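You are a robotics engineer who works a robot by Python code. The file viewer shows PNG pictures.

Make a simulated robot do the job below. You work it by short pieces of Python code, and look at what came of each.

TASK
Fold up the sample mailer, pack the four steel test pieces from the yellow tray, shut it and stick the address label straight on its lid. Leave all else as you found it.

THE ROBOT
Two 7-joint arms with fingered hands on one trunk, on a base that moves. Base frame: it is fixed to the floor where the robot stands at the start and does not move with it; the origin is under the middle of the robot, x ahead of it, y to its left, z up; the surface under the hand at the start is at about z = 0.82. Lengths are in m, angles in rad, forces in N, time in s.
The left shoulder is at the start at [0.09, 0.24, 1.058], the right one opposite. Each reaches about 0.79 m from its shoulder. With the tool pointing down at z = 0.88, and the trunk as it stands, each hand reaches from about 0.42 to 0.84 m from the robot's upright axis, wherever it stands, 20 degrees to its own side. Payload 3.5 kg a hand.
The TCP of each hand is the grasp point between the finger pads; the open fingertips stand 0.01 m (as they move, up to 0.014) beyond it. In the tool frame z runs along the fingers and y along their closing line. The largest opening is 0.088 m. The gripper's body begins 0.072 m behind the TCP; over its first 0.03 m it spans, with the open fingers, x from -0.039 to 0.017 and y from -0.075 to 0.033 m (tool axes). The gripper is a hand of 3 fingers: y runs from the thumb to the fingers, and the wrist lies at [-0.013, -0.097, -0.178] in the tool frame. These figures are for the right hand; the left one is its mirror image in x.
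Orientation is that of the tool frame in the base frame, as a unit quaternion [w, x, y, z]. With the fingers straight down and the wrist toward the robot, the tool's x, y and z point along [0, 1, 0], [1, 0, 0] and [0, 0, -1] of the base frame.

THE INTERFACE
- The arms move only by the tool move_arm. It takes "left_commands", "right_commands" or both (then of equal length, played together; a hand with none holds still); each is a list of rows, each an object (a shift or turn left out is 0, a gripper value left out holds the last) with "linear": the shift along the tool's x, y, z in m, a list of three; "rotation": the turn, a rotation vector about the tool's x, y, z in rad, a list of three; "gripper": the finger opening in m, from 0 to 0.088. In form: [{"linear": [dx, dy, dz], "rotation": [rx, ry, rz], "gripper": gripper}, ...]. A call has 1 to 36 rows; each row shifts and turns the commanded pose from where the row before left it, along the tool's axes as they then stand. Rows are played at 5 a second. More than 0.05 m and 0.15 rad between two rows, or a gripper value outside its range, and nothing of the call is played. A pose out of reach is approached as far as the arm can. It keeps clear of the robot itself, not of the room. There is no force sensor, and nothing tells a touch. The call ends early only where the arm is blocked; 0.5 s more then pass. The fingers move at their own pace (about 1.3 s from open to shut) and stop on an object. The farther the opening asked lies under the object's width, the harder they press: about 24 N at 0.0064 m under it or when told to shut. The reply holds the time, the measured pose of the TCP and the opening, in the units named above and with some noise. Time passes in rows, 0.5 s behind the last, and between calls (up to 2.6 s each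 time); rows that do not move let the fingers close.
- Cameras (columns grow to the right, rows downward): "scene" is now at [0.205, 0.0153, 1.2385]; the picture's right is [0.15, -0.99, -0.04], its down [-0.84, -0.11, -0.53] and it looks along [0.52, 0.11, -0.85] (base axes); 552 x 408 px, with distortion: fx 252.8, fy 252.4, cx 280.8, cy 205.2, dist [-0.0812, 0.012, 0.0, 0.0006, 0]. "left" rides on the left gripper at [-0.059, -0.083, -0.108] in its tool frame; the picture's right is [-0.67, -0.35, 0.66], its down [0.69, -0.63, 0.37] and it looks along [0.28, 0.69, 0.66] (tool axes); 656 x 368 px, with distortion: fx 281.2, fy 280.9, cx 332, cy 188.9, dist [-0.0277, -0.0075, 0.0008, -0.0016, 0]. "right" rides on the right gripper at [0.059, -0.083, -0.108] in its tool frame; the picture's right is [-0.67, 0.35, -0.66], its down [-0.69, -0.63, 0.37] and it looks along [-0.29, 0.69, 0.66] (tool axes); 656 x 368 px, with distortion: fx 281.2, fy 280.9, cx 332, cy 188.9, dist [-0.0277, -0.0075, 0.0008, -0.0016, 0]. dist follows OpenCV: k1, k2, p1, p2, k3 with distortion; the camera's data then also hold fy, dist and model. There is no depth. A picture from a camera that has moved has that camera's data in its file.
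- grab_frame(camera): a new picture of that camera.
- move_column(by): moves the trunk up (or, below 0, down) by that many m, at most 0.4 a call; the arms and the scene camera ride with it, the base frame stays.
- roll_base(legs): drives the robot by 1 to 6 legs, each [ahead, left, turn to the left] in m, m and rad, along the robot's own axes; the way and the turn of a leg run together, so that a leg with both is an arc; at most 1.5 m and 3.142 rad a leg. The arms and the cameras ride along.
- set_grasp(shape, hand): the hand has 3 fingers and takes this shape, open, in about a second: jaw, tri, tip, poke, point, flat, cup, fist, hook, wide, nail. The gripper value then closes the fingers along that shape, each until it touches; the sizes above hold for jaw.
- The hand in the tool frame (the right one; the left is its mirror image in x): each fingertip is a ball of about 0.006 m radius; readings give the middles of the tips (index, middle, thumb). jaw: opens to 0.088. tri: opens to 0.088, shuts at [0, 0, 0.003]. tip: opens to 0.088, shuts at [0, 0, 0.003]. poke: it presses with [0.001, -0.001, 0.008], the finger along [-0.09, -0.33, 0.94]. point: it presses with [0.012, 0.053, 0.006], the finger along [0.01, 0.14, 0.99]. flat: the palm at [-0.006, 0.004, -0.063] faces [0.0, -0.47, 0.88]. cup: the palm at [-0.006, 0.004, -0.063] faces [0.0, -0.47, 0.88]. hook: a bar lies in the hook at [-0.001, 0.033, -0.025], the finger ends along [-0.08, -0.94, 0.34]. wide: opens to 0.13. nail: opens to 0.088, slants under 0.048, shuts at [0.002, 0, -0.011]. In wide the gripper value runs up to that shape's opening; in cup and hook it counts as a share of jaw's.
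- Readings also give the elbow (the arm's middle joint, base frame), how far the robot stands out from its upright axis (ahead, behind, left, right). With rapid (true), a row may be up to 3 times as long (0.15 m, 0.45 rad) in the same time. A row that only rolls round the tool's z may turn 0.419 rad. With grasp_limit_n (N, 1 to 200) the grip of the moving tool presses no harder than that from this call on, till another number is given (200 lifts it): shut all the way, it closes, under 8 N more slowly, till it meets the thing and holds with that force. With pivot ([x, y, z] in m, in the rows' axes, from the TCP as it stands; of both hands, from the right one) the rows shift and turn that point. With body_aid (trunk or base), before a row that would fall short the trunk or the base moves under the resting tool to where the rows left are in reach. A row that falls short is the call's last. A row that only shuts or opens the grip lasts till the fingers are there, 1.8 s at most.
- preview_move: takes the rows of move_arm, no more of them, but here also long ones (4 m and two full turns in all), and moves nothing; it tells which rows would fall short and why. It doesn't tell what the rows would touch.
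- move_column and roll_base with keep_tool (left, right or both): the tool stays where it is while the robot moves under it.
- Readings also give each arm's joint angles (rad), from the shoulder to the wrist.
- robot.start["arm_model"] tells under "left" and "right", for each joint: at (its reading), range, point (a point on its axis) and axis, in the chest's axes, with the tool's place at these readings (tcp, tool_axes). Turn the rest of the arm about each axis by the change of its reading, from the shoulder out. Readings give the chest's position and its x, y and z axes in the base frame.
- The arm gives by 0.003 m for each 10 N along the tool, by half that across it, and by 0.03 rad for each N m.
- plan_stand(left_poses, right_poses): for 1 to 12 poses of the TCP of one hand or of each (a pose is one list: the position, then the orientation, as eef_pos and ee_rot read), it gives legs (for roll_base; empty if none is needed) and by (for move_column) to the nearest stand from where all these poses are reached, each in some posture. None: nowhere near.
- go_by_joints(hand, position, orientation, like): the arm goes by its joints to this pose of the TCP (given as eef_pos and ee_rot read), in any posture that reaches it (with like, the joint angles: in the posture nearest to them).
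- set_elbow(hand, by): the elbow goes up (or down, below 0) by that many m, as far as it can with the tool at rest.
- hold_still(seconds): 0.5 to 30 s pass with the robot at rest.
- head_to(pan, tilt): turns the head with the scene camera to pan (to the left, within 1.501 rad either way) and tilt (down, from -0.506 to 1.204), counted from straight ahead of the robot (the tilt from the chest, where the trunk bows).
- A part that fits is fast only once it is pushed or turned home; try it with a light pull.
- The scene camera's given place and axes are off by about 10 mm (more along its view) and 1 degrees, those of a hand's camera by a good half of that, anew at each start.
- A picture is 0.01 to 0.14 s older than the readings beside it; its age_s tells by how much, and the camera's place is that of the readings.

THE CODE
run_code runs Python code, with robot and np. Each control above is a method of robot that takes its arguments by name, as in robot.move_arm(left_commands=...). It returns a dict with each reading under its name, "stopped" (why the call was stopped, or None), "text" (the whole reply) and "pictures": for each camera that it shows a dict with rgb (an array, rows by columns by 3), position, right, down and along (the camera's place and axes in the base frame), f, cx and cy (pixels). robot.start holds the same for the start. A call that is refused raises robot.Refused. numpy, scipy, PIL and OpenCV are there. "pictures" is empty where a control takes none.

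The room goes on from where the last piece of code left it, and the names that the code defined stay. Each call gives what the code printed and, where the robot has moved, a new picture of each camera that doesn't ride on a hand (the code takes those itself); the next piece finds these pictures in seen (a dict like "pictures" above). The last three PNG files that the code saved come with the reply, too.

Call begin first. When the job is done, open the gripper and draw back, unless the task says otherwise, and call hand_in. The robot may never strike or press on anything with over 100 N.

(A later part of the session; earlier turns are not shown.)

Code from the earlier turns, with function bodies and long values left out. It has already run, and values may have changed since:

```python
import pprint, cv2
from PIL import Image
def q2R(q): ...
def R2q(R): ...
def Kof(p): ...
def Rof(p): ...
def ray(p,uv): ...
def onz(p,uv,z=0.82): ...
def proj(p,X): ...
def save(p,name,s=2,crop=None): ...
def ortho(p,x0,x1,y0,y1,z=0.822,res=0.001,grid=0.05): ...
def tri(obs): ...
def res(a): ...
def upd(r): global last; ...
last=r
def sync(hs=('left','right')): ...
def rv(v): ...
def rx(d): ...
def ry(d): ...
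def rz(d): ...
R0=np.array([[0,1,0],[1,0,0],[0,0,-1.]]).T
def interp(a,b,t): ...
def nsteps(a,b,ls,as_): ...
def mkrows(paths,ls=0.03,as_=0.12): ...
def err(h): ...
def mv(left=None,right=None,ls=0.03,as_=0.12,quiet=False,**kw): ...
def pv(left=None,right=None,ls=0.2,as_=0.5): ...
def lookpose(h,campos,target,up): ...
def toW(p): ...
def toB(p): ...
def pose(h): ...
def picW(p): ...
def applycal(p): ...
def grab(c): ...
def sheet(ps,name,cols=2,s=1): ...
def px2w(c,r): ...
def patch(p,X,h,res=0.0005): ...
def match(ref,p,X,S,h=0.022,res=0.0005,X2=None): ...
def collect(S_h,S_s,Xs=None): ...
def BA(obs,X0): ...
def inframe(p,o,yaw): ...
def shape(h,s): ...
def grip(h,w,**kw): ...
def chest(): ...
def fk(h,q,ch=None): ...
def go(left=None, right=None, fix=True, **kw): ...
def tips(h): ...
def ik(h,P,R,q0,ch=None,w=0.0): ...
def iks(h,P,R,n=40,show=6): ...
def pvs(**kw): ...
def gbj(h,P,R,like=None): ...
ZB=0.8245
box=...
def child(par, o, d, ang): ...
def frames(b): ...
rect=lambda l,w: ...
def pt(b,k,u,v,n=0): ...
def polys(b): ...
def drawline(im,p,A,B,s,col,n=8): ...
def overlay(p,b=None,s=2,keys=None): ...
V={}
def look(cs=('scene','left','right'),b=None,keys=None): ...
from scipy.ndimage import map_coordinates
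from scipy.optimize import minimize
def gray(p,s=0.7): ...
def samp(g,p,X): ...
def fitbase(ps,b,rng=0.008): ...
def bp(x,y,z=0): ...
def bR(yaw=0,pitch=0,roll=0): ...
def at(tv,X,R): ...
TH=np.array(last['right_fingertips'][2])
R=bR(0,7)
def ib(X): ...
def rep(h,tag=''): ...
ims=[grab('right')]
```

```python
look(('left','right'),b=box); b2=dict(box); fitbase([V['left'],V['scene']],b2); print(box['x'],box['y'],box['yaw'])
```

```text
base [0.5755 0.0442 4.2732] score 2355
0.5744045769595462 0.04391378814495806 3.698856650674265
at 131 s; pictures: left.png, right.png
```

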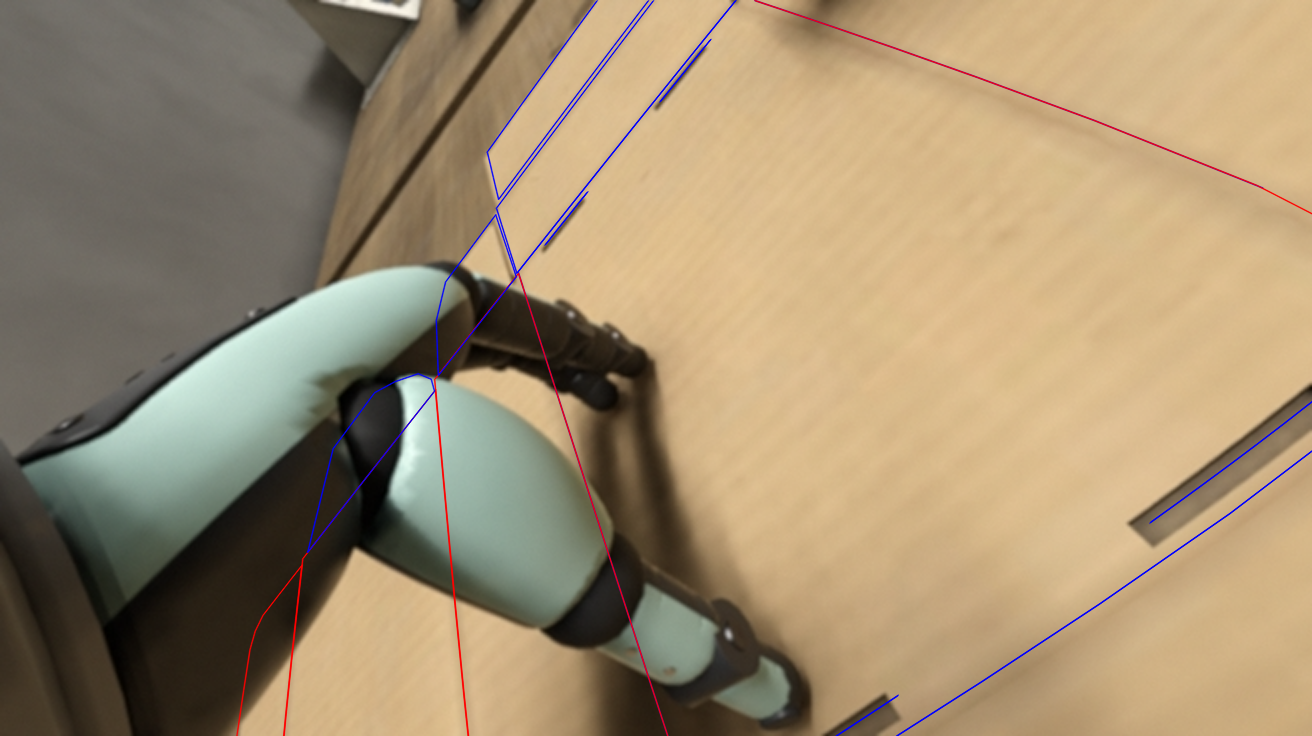

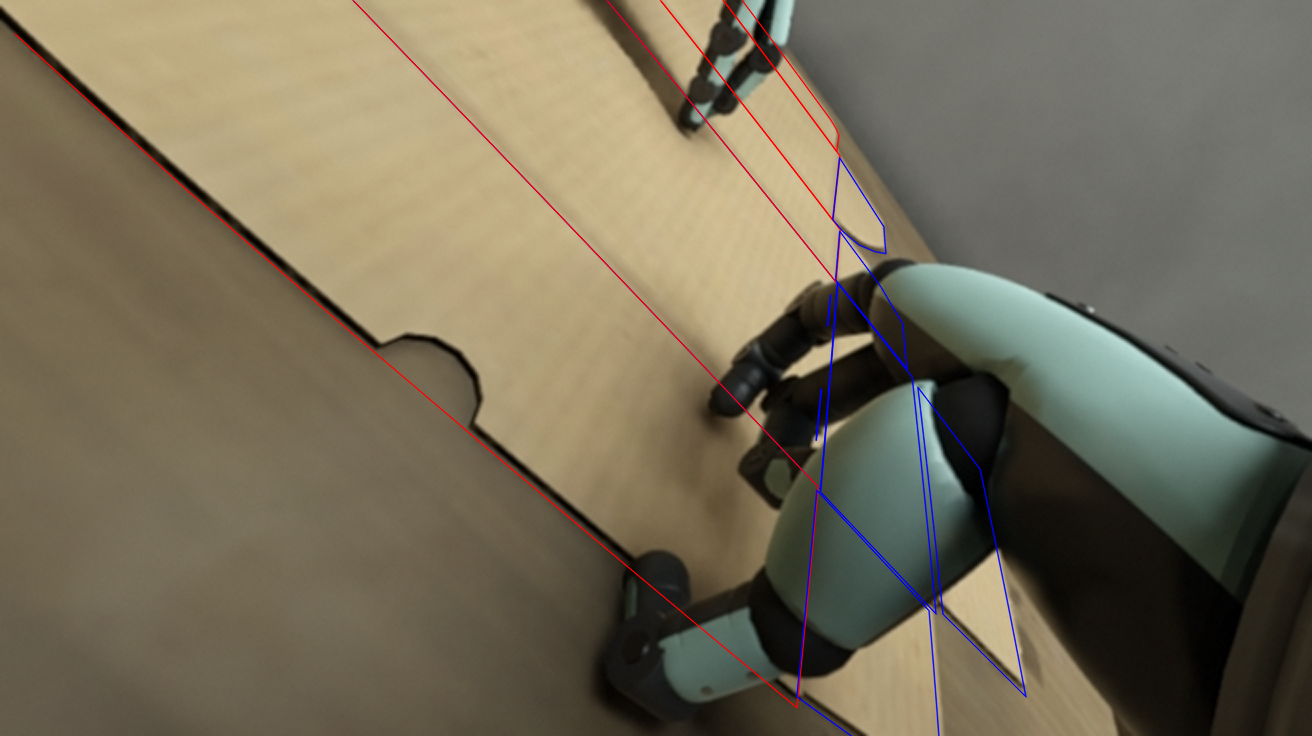

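```python
ims=[]
for x,z in ((-0.1495,0.005),(-0.1485,0.010),(-0.147,0.016),(-0.145,0.022)):
    mv(right=at(TH,bp(x,-0.06,z),R),quiet=True,ls=0.002); rep('right',z); ims.append(grab('right'))
sheet([p['rgb'][100:368,150:450] for p in ims],'a.png',2,2)
look(('left',),b=box)
```

```text
0.005 right err [-2.1 -1.1 -0.5] [ 0.1  0.1 -0.1] tips(box mm) [[-94.6, -59.4, 11.8], [-128.0, -67.8, 36.4], [-150.8, -60.2, 4.9]] w 0.0438
0.01 right err [-1.6 -1.2 -0.2] [ 0.1  0.1 -0.1] tips(box mm) [[-93.2, -59.5, 17.1], [-126.6, -68.0, 41.7], [-149.3, -61.1, 11.3]] w 0.0443
0.016 right err [-1.  -1.6  1.2] [ 0.1  0.1 -0.1] tips(box mm) [[-91.1, -59.9, 24.5], [-124.5, -68.3, 49.1], [-147.7, -61.0, 17.5]] w 0.0445
0.022 right err [-1.4 -1.  -0.1] [ 0.1  0.1 -0.1] tips(box mm) [[-89.4, -59.2, 29.2], [-122.8, -67.7, 53.8], [-146.1, -60.4, 22.2]] w 0.0445
at 136 s; pictures: scene, a.png, left.png
```

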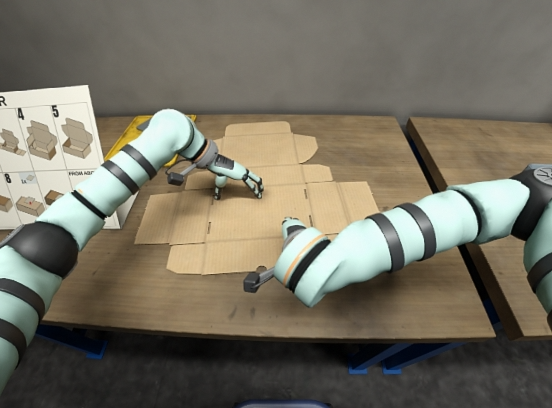

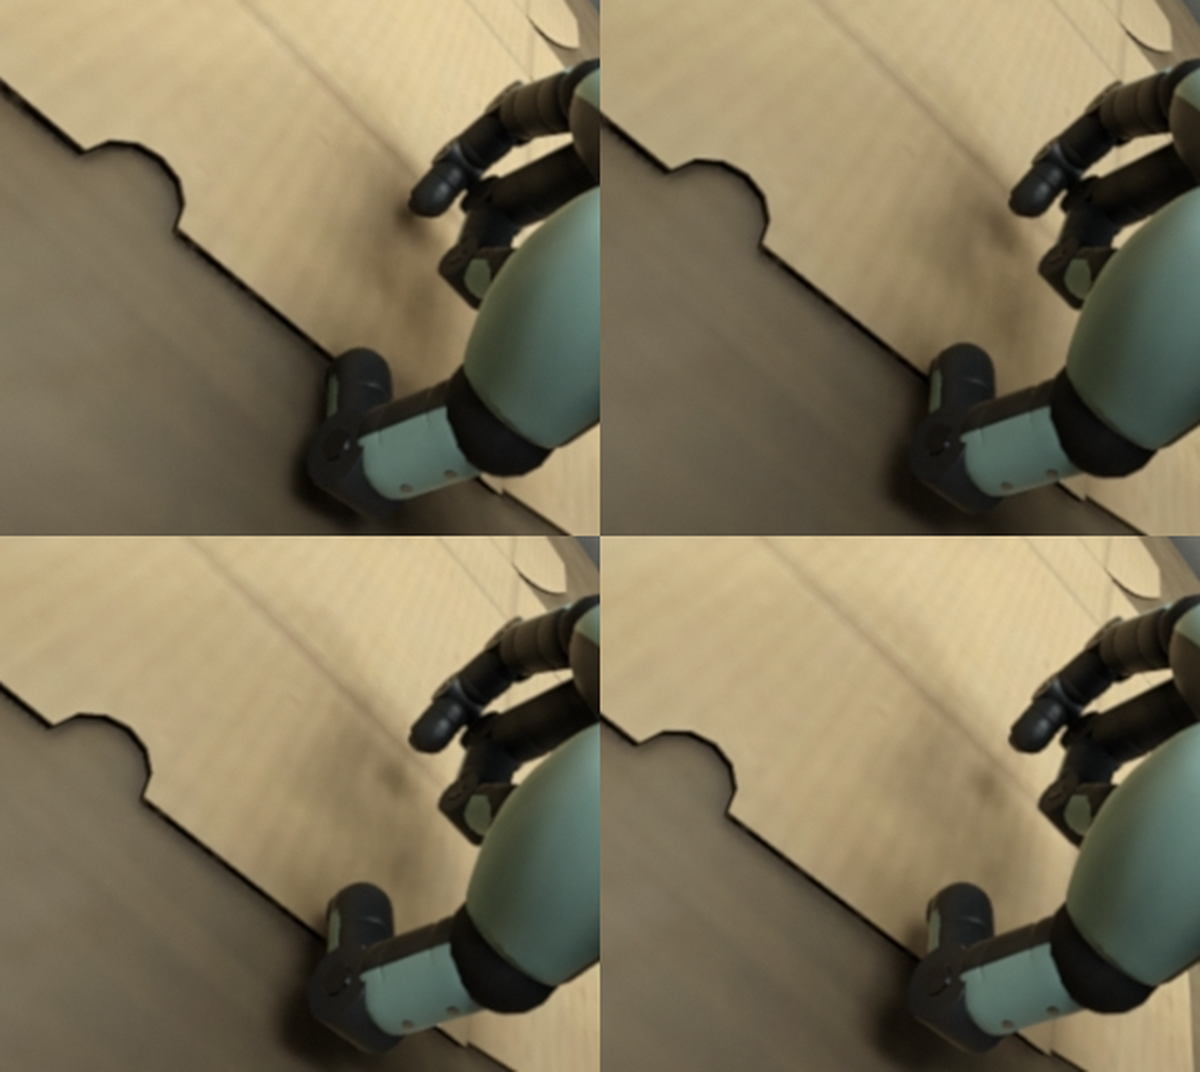

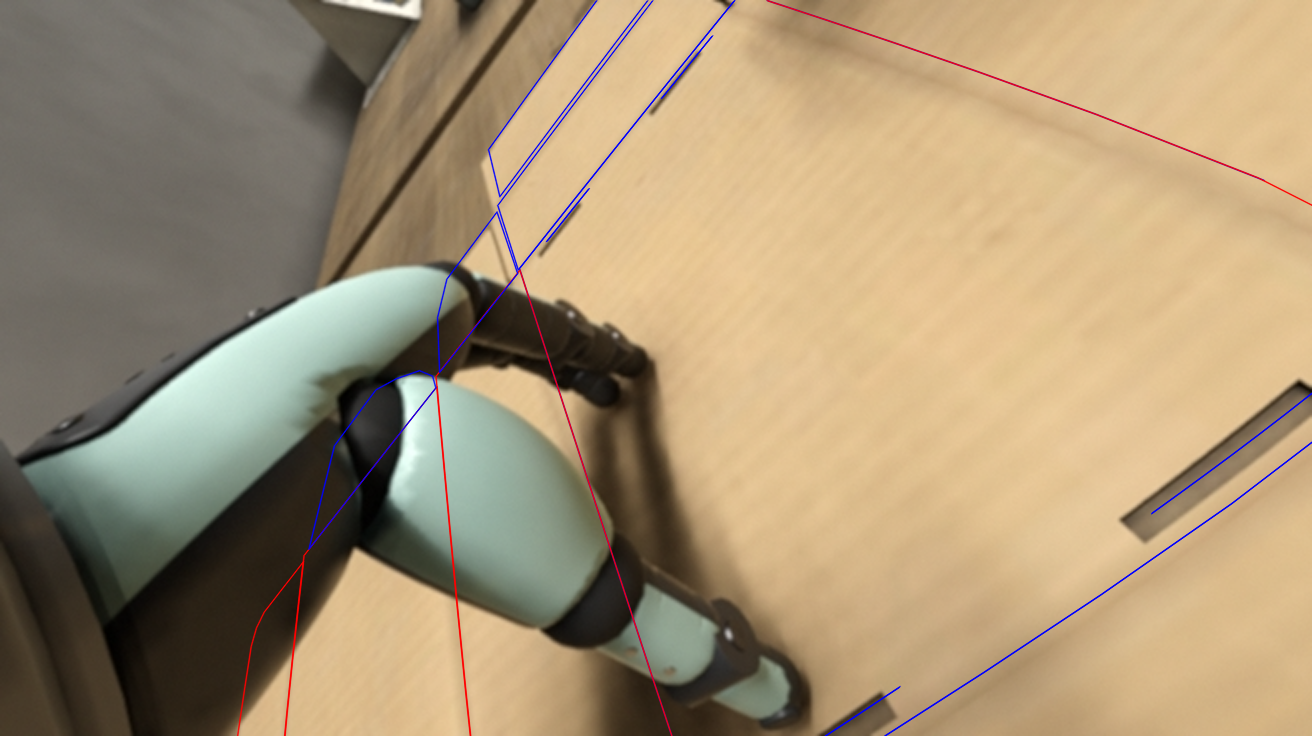

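```python
mv(left=(bp(0.045,0.05,0.03),None),right=at(TH,bp(-0.17,-0.06,0.03),R),quiet=True)
look(); fitbase([V['left'],V['scene']],box)
go(left=(bp(0.0,0.04,0.014),bR(-90,-2)))
mv(left=(bp(0.0,0.04,-0.001),None),ls=0.004); rep('left')
R=bR(0,2)
go(right=at(TH,bp(-0.165,-0.04,0.010),R))
for z in (0.005,0.003,0.001,-0.001,-0.003):
    mv(right=at(TH,bp(-0.165,-0.04,z),R),quiet=True); rep('right',z)
ims=[grab('right')]
for x in (-0.157,-0.151,-0.146):
    mv(right=at(TH,bp(x,-0.04,-0.003),R),quiet=True,ls=0.003); rep('right',x); ims.append(grab('right'))
sheet([p['rgb'][150:368,200:450] for p in ims],'a.png',2,2.5)
look(('left','right'),b=box)
```

```text
base [0.5778 0.0438 5.6564] score 2895
left at [0.574  0.0837 0.838 ] err mm [ 0.1  0.1 -0.5] deg [-0.   0.1  0.5] grip 0.086
left at [0.573  0.083  0.8327] err mm [-0.9 -0.6  9.2] deg [-1.5 -0.4  0.4] grip 0.0849
 left err [-0.9 -0.6  9.2] [-1.5 -0.4  0.4] tips(box mm) [[-5.8, -9.6, 5.7], [8.3, -10.2, 5.6], [-1.8, 90.3, 7.8]] w 0.0849
right at [ 0.4476 -0.0089  0.8229] err mm [ 0.4  0.1 -1.4] deg [0.1 0.1 0.1] grip 0.0445
0.005 right err [ 2.5 -1.3 -1.5] [0.3 0.  0.1] tips(box mm) [[-105.2, -39.8, 5.8], [-136.4, -48.5, 33.2], [-162.3, -41.2, 3.7]] w 0.0445
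0.003 right err [ 1.6 -0.7  0.9] [ 0.2 -0.1  0.1] tips(box mm) [[-106.1, -39.2, 6.2], [-137.3, -47.9, 33.6], [-163.1, -40.6, 4.0]] w 0.0447
0.001 right err [ 1.6 -0.5  2.9] [-0.2  0.   0.1] tips(box mm) [[-105.5, -39.7, 6.0], [-137.1, -47.4, 33.6], [-163.0, -40.3, 4.1]] w 0.0446
-0.001 right err [0.8 0.2 3.3] [-0.2 -0.3  0. ] tips(box mm) [[-107.0, -39.3, 5.0], [-138.1, -46.5, 32.0], [-163.9, -39.5, 2.3]] w 0.0446
-0.003 right err [1.1 0.2 5.4] [-0.  -0.5  0.1] tips(box mm) [[-105.5, -40.2, 4.9], [-137.9, -46.6, 32.1], [-163.6, -39.5, 2.3]] w 0.0446
-0.157 right err [-1.4 -1.8  6.7] [ 0.  -0.2  0.3] tips(box mm) [[-105.0, -40.1, 5.0], [-132.4, -48.5, 33.4], [-159.0, -40.8, 3.6]] w 0.0416
-0.151 right err [-1.8 -1.2  6.3] [-0.  -0.3  0.4] tips(box mm) [[-92.9, -40.8, 5.1], [-126.8, -47.8, 33.0], [-154.2, -40.1, 2.5]] w 0.0485
-0.146 right err [-4.3 -1.8  6.6] [-0.1  0.8  0.3] tips(box mm) [[-94.9, -39.8, 6.6], [-124.5, -47.9, 38.0], [-152.9, -40.2, 2.9]] w 0.0448
at 148 s; pictures: scene, a.png, left.png, right.png
```

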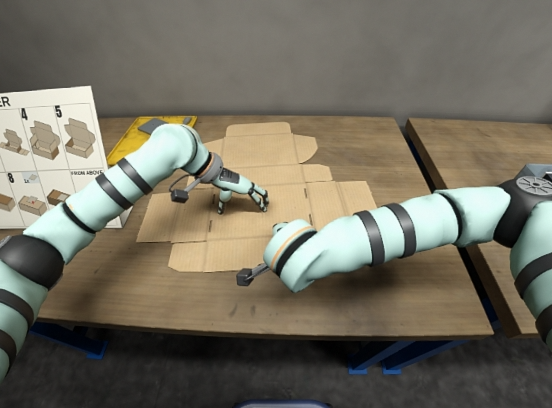

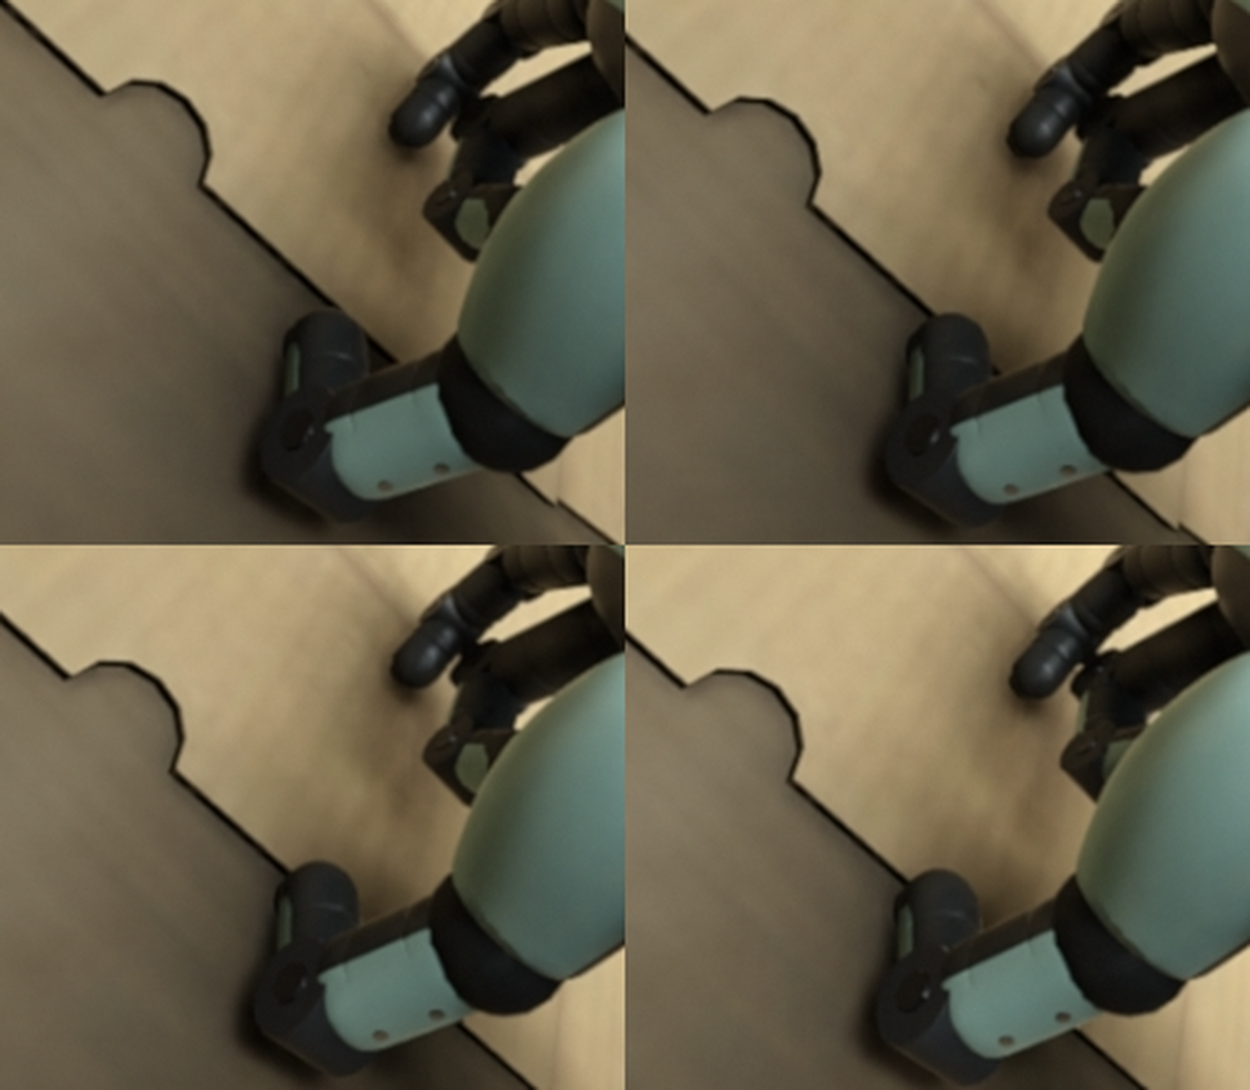

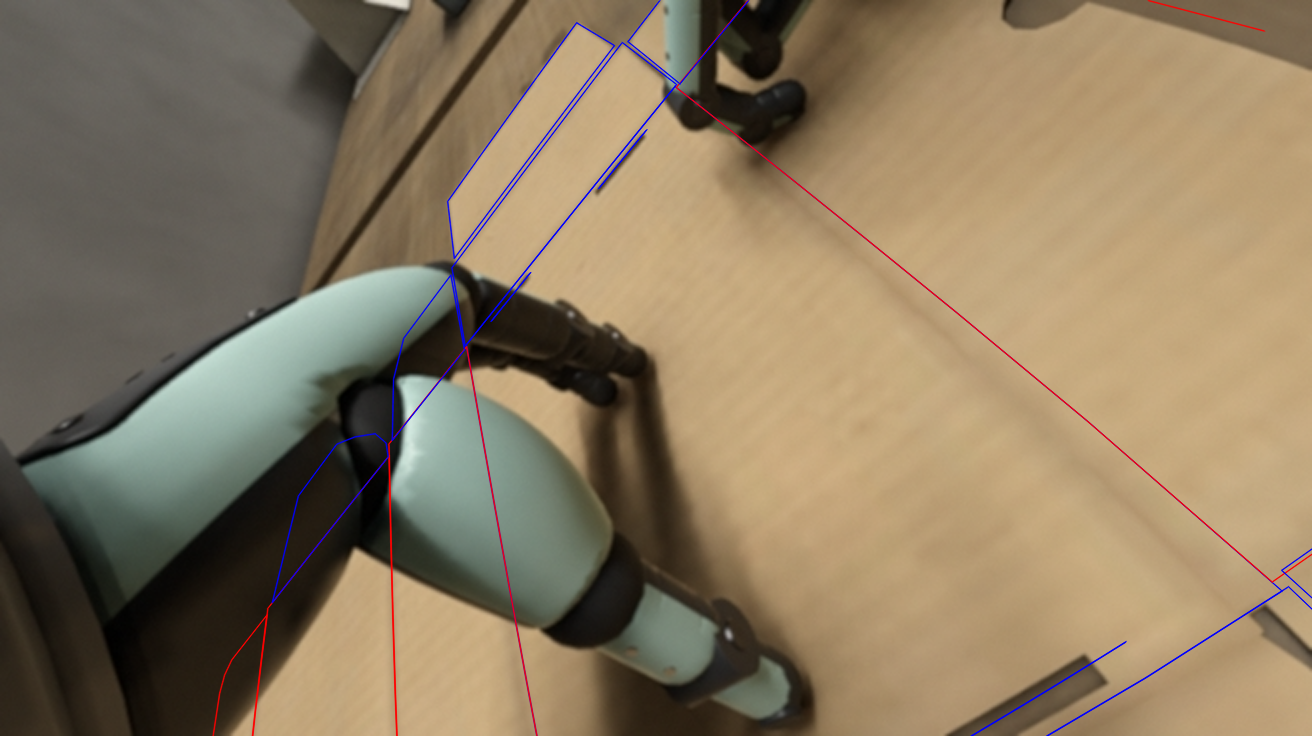

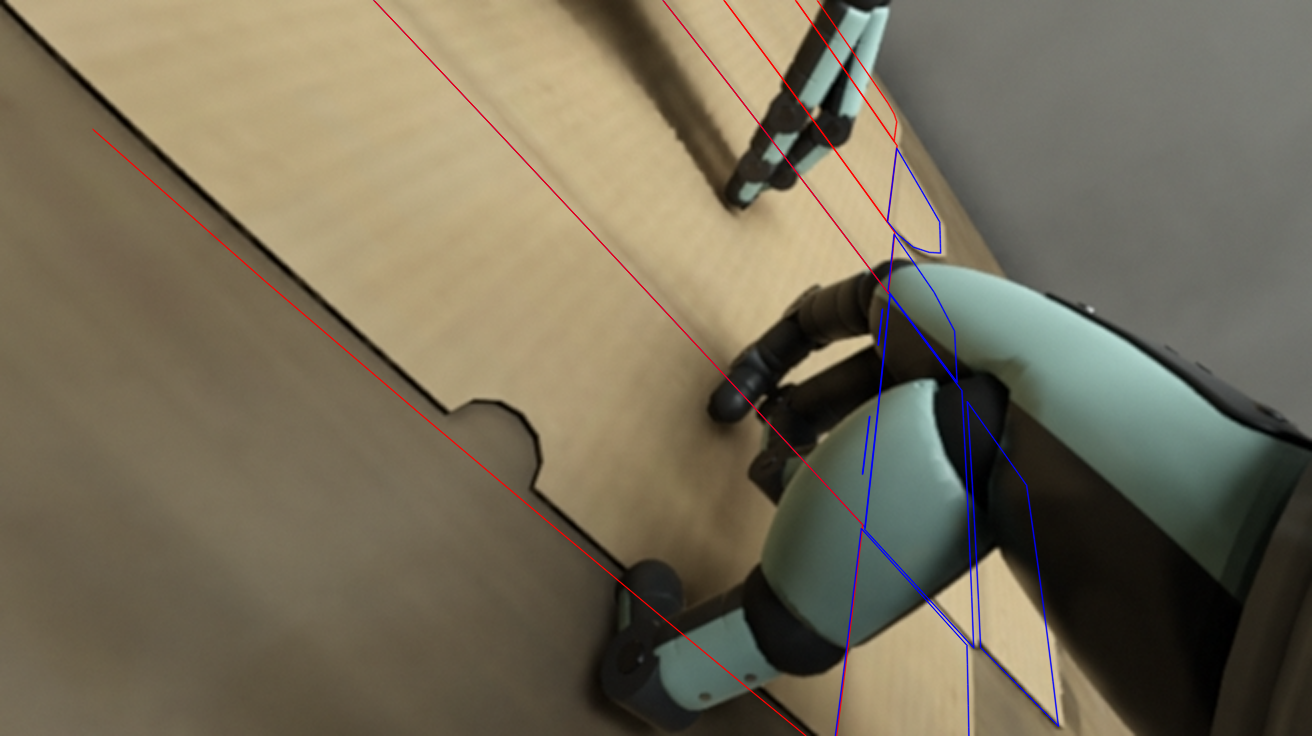

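```python
ims=[]
for x,z,pi in ((-0.146,0.000,6),(-0.1455,0.004,7),(-0.145,0.007,7),(-0.144,0.010,7),(-0.143,0.014,7),(-0.141,0.019,7)):
    mv(right=at(TH,bp(x,-0.04,z),bR(0,pi)),quiet=True,ls=0.001,as_=0.02); rep('right',z); ims.append(grab('right'))
sheet([p['rgb'][130:368,150:450] for p in ims],'a.png',3,1.6)
look(('left',),b=box)
```

```text
0.0 right err [-2.6 -1.9  2.4] [-0.2  0.6  0.4] tips(box mm) [[-91.7, -39.8, 7.8], [-125.0, -48.7, 33.5], [-149.0, -42.0, 1.9]] w 0.0454
0.004 right err [-1.1 -2.2 -1.8] [-0.4  0.6  0.7] tips(box mm) [[-89.8, -41.5, 9.2], [-123.5, -49.1, 33.8], [-146.3, -42.7, 2.9]] w 0.0439
0.007 right err [-1.  -1.7 -1.7] [-0.4  0.6  0.5] tips(box mm) [[-89.1, -41.1, 12.3], [-122.8, -48.5, 36.9], [-145.6, -42.1, 6.0]] w 0.0439
0.01 right err [-0.9 -2.  -1.9] [-0.4  0.6  0.5] tips(box mm) [[-88.0, -41.3, 15.1], [-121.7, -48.8, 39.7], [-144.5, -42.4, 8.8]] w 0.0439
0.014 right err [-1.5 -1.5 -1.9] [-0.4  0.4  0.5] tips(box mm) [[-87.5, -40.9, 19.2], [-121.4, -48.3, 43.6], [-144.4, -41.1, 12.0]] w 0.0452
0.019 right err [ 0.   0.6 -2.2] [-0.4  0.4  0.4] tips(box mm) [[-83.9, -38.9, 23.9], [-117.7, -46.3, 48.3], [-140.2, -39.0, 17.5]] w 0.0445
at 157 s; pictures: scene, a.png, left.png
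```

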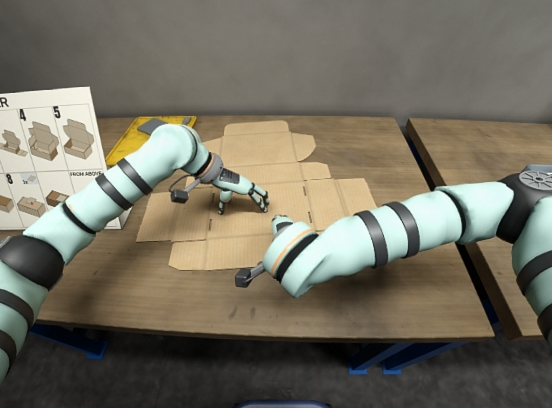

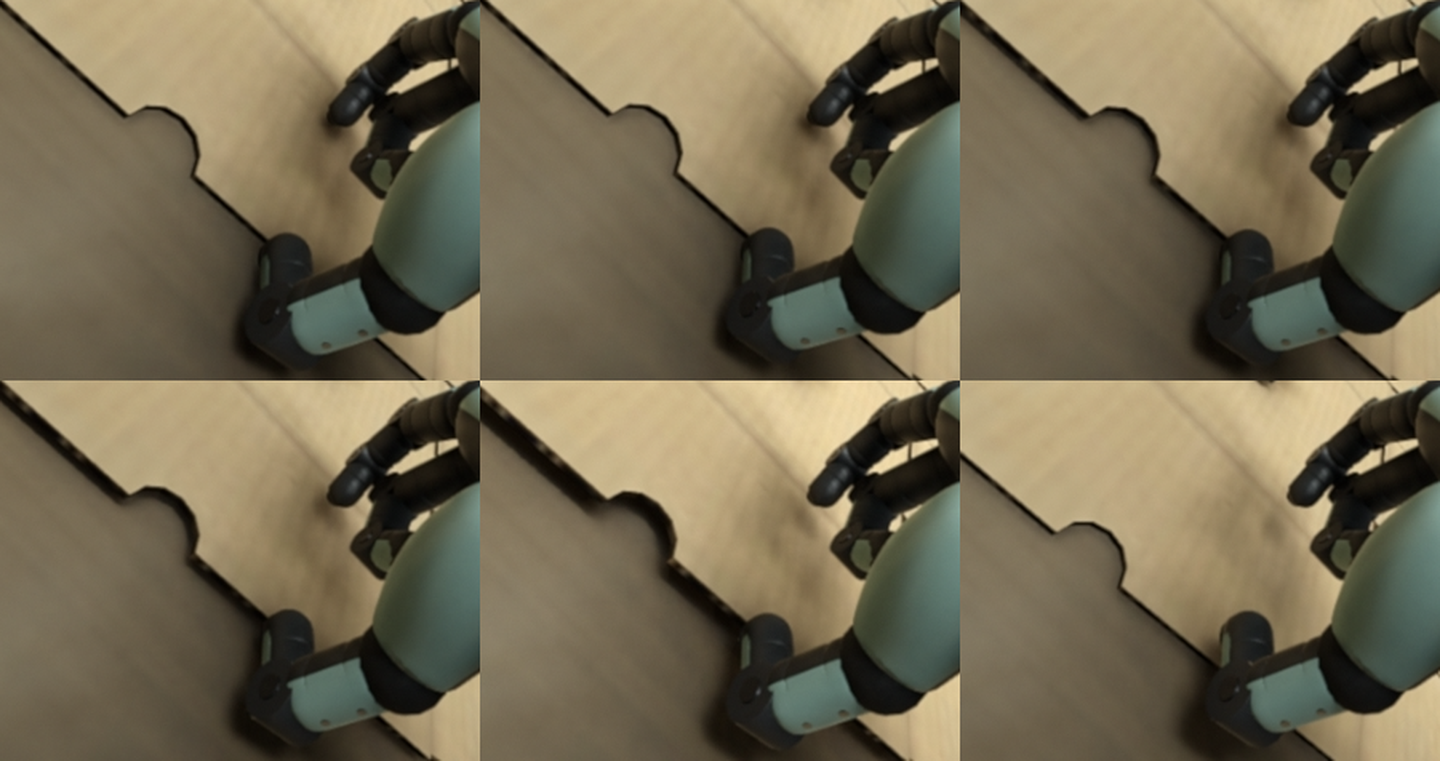

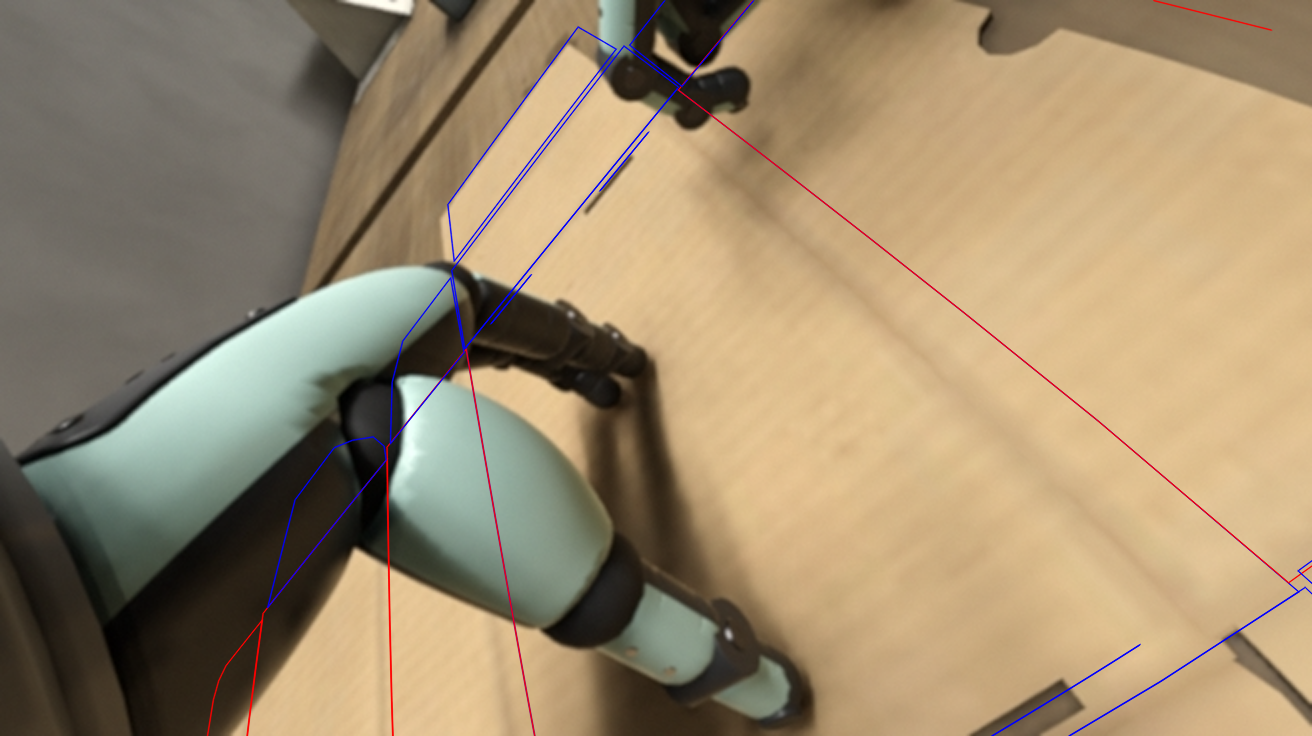

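```python
mv(left=(bp(0.0,0.04,0.05),None),right=at(TH,bp(-0.15,-0.04,0.06),bR(0,7)),quiet=True)
go(left=(np.array([0.52,0.19,0.99]),rz(-15)@R0),right=(np.array([0.52,-0.12,0.99]),rz(15)@R0))
shape('left','nail'); grip('left',0.045)
look(); box['x']+=0.012; fitbase([V['left'],V['right']],box,0.012)
Image.fromarray(ortho(V['scene'],0.25,1.05,-0.5,0.6,z=0.823,res=0.001)).save('o1.png')
look(('left','right'),b=box)
print(last['left_fingertips'],last['right_fingertips'])
```

```text
left at [0.5199 0.1901 0.9901] err mm [-0.1  0.1  0.1] deg [ 0.1 -0.1 -0. ] grip 0.086
right at [ 0.5205 -0.1198  0.9901] err mm [0.5 0.2 0.1] deg [-0.2 -0.2 -0.2] grip 0.0445
left at [0.5199 0.19   0.9903] err mm [-0.1  0.   0.3] deg [ 0.1 -0.1 -0. ] grip 0.0446
base [0.5905 0.0456 5.6001] score 4667
[[-0.0013, 0.0268, -0.0117], [0.0082, -0.0033, -0.0394], [-0.0002, -0.0291, -0.0111]] [[-0.0001, 0.0279, -0.0115], [-0.0074, -0.003, -0.0396], [0.0003, -0.0288, -0.0116]]
at 165 s; pictures: scene, o1.png, left.png, right.png
```

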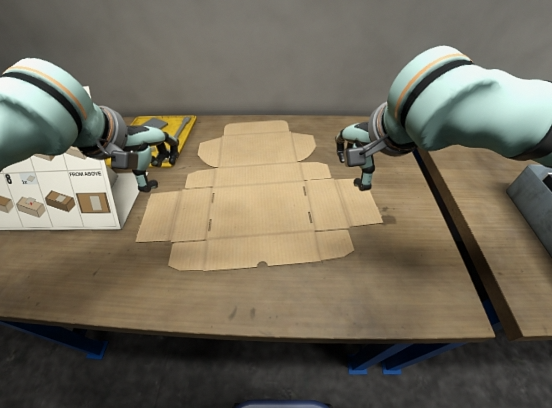

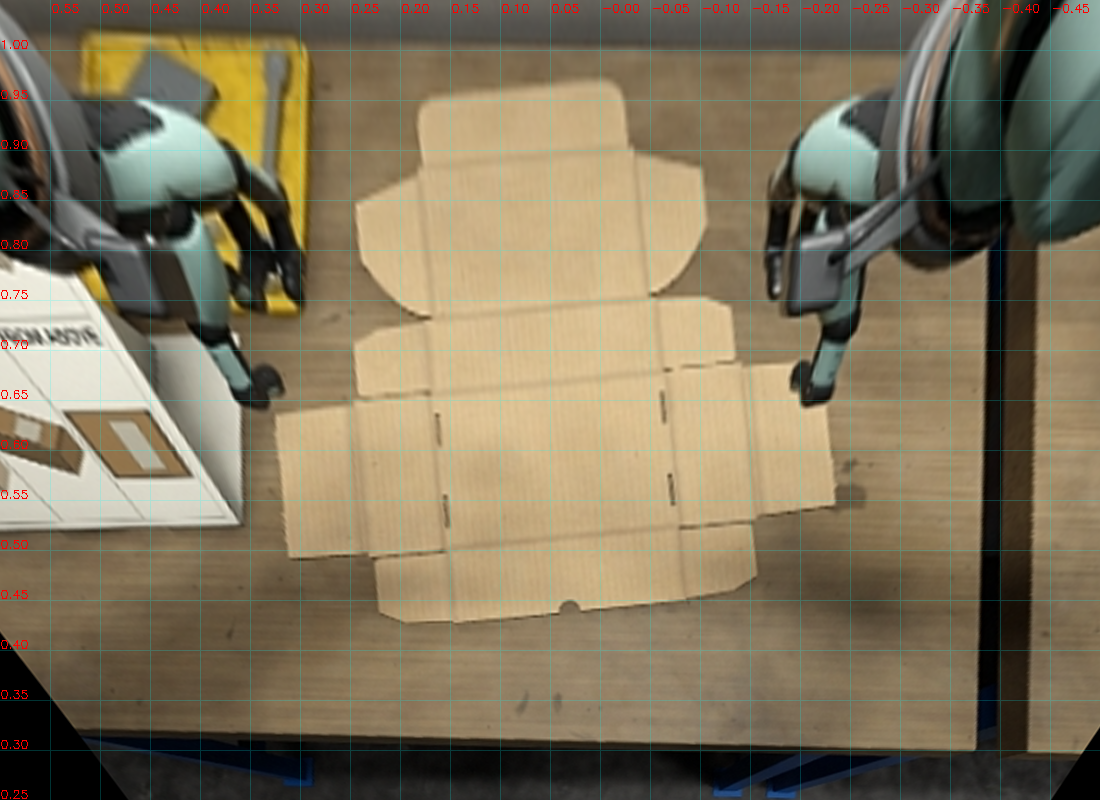

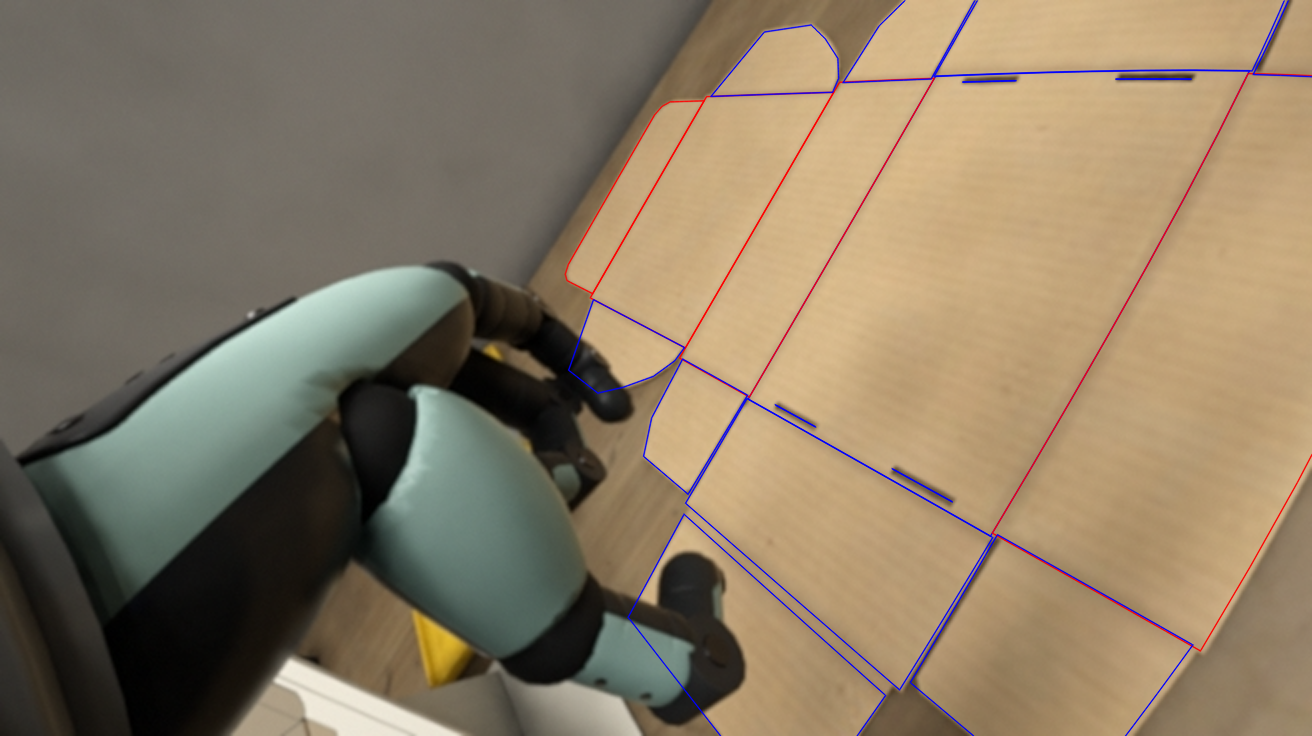

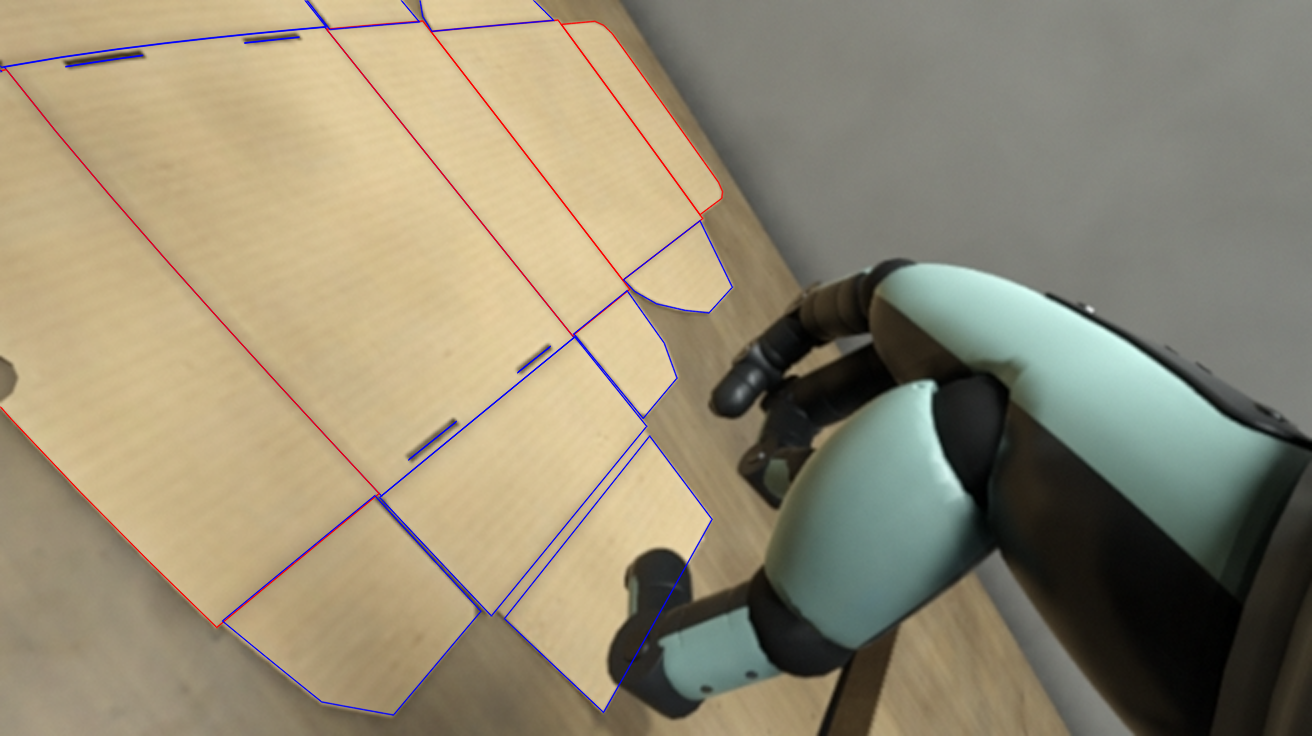

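```python
IX={h:np.array(last[h+'_fingertips'][0]) for h in('left','right')}
def two(f): return dict(left=f('left',1),right=f('right',-1))
Rp=ry(3)@R0
tl=bp(0.088,0.23); tr=bp(0.088,-0.23); print(tl,tr)
T={'left':tl,'right':tr}
path=two(lambda h,s:[at(IX[h],T[h]+[0,0,0.08],Rp),at(IX[h],T[h]+[0,0,0.012],Rp)])
print(pvs(**path)); go(**path)
for z in (0.005,0.002,0.0):
    mv(**two(lambda h,s:at(IX[h],T[h]+[0,0,z],Rp)),quiet=True); rep('left',z); rep('right',z)
mv(**two(lambda h,s:at(IX[h],np.array([0.62,T[h][1],ZB+0.0005]),Rp)),ls=0.008); rep('left'); rep('right')
look(b=box)
```

```text
[0.6556 0.2831 0.8245] [ 0.7005 -0.1747  0.8245]
every row is in reach
left at [0.6291 0.2846 0.8262] err mm [ 0.9  0.2 -0. ] deg [ 0.1 -0.2 -0.1] grip 0.0449
right at [ 0.6724 -0.1758  0.827 ] err mm [ 0.3 -1.3  0.5] deg [0.1 0.2 0.2] grip 0.0445
0.005 left err [ 1.3 -0.5  1.4] [-0.1 -0.1 -0.1] tips(box mm) [[90.3, 228.9, 5.6], [61.6, 241.6, 35.6], [33.8, 235.9, 8.6]] w 0.0449
0.005 right err [ 0.3 -1.6  0.6] [-0.3  0.2  0.2] tips(box mm) [[88.2, -231.5, 5.5], [58.4, -235.8, 35.3], [31.9, -225.7, 8.8]] w 0.0445
0.002 left err [0.5 0.8 2.3] [ 0.1 -0.2 -0.1] tips(box mm) [[89.6, 230.3, 3.5], [60.9, 242.9, 33.5], [33.1, 237.3, 6.5]] w 0.0449
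0.002 right err [ 0.9 -1.   0.8] [-0.4  0.1  0.1] tips(box mm) [[88.8, -231.0, 2.8], [58.9, -235.2, 32.5], [32.5, -225.1, 5.9]] w 0.0445
0.0 left err [0.1 0.9 4.2] [ 0.1 -0.2 -0.1] tips(box mm) [[89.2, 230.4, 3.4], [60.6, 243.1, 33.4], [32.7, 237.4, 6.4]] w 0.0448
0.0 right err [ 0.8 -1.1  2.5] [-0.4  0.1  0.1] tips(box mm) [[88.7, -231.0, 2.5], [58.8, -235.3, 32.2], [32.4, -225.2, 5.6]] w 0.0445
left at [0.595  0.2845 0.8173] err mm [2.4 0.1 2.6] deg [ 0.2 -0.1 -0.2] grip 0.0458
right at [ 0.5928 -0.1766  0.8178] err mm [ 1.3 -2.   2.8] deg [-0.3 -0.   0. ] grip 0.0457
 left err [2.4 0.1 2.6] [ 0.2 -0.1 -0.2] tips(box mm) [[55.9, 232.8, 2.3], [27.3, 245.4, 32.3], [-1.8, 240.7, 5.2]] w 0.0458
 right err [ 1.3 -2.   2.8] [-0.3 -0.   0. ] tips(box mm) [[10.4, -223.5, 3.6], [-21.0, -228.5, 33.0], [-47.6, -218.0, 6.3]] w 0.0457
at 173 s; pictures: scene, scene.png, left.png, right.png
```

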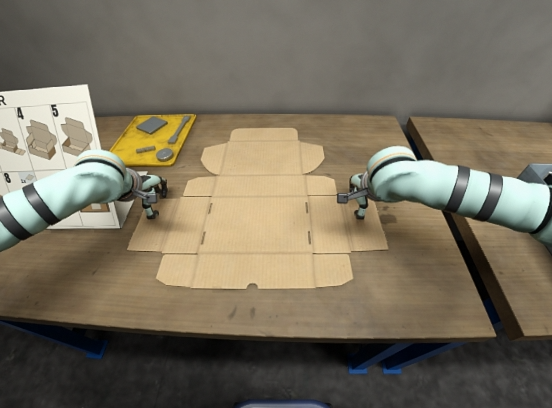

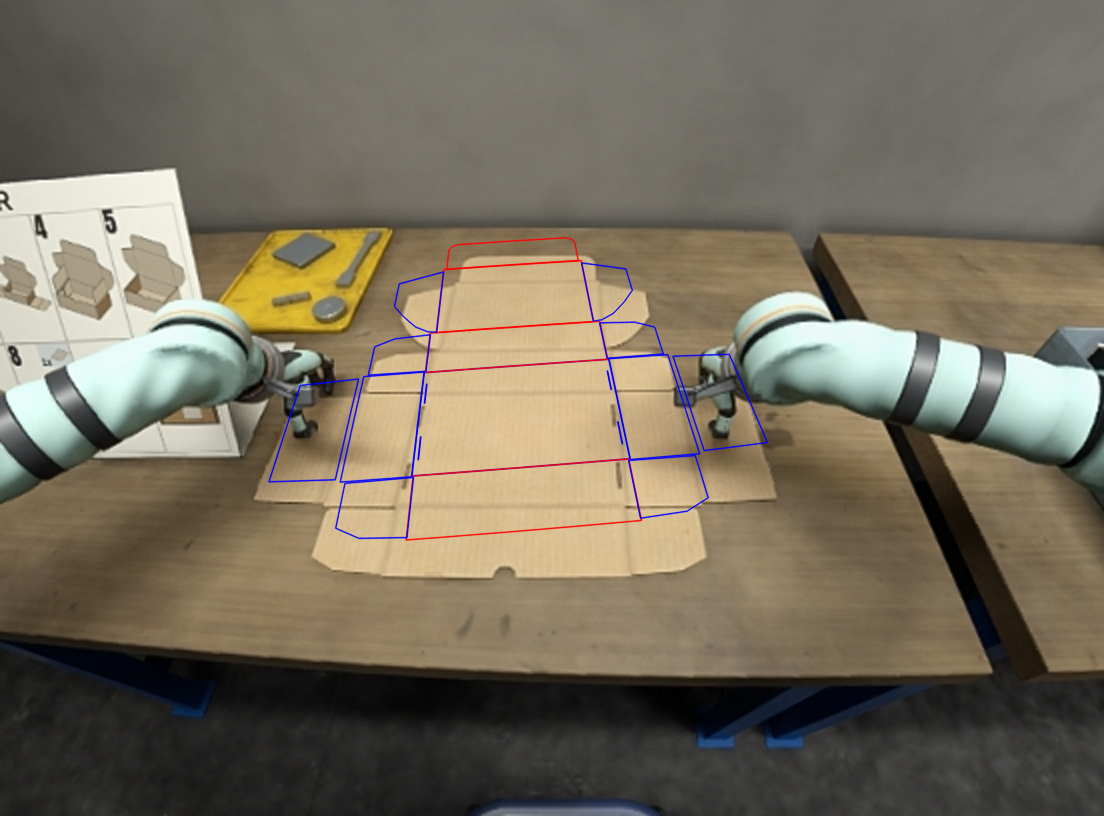

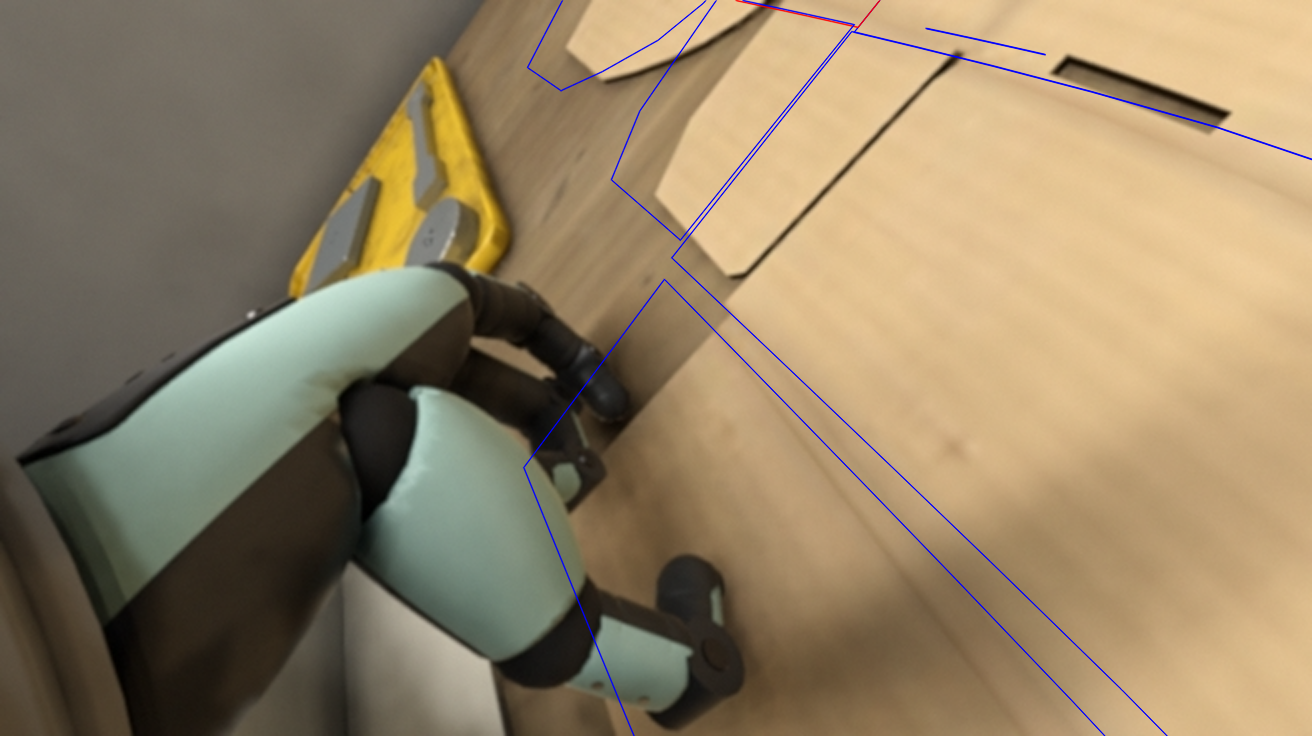

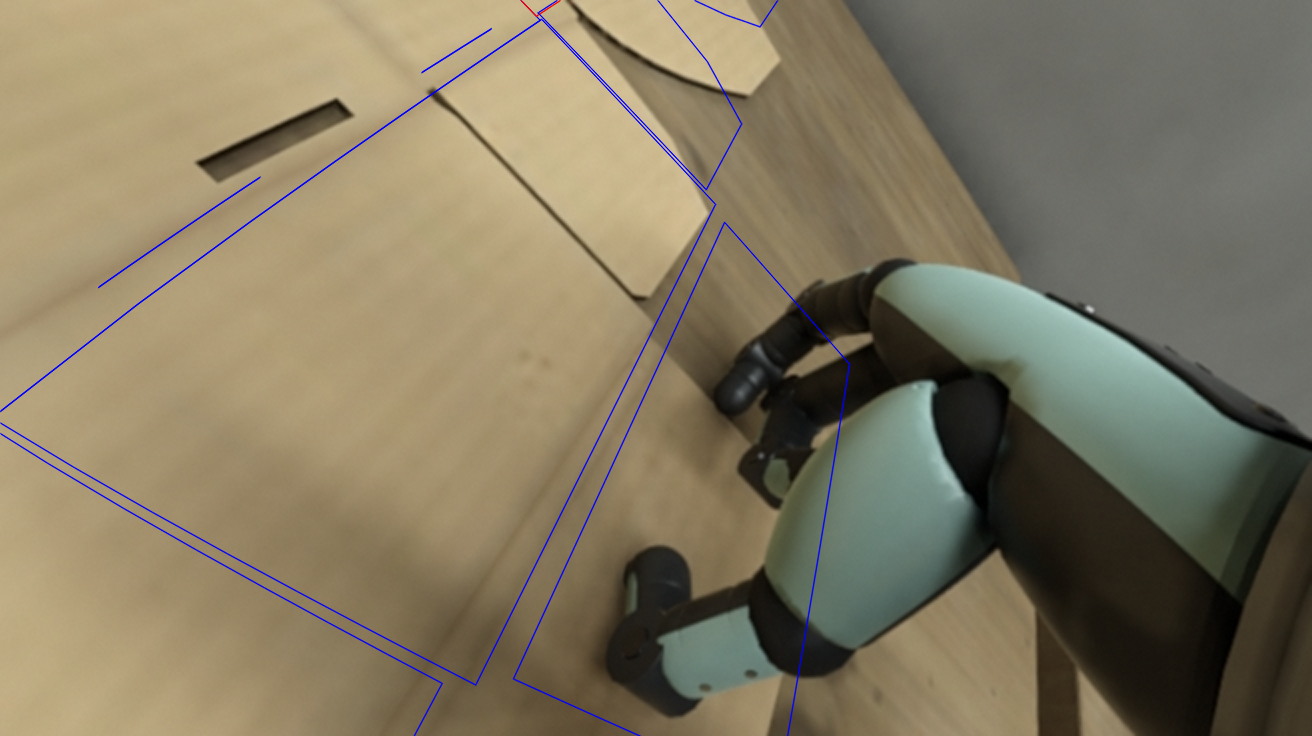

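```python
path=two(lambda h,s:at(IX[h],np.array([0.448+s*0.005,T[h][1],ZB+0.001]),Rp))
print(pvs(**path))
mv(**path,ls=0.008); rep('left'); rep('right')
box.update(x=0.37,y=0.055,yaw=-1)
look(); fitbase([V['left'],V['right'],V['scene']],box,0.016); look(b=box)
```

```text
every row is in reach
left at [0.4265 0.2841 0.819 ] err mm [ 0.9 -0.4  3.8] deg [ 0.1 -0.5 -0.1] grip 0.0447
right at [ 0.4161 -0.1762  0.8177] err mm [ 1.6 -1.7  2.2] deg [-0.3 -0.  -0.1] grip 0.0441
 left err [ 0.9 -0.4  3.8] [ 0.1 -0.5 -0.1] tips(box mm) [[-110.5, 250.2, 4.0], [-140.7, 261.6, 34.0], [-168.0, 255.7, 6.8]] w 0.0447
 right err [ 1.6 -1.7  2.2] [-0.3 -0.  -0.1] tips(box mm) [[-166.2, -206.8, 1.0], [-196.9, -210.9, 32.9], [-223.1, -201.0, 6.3]] w 0.0441
base [ 0.3735  0.0494 -1.3584] score 3234
at 178 s; pictures: scene, scene.png, left.png, right.png
```

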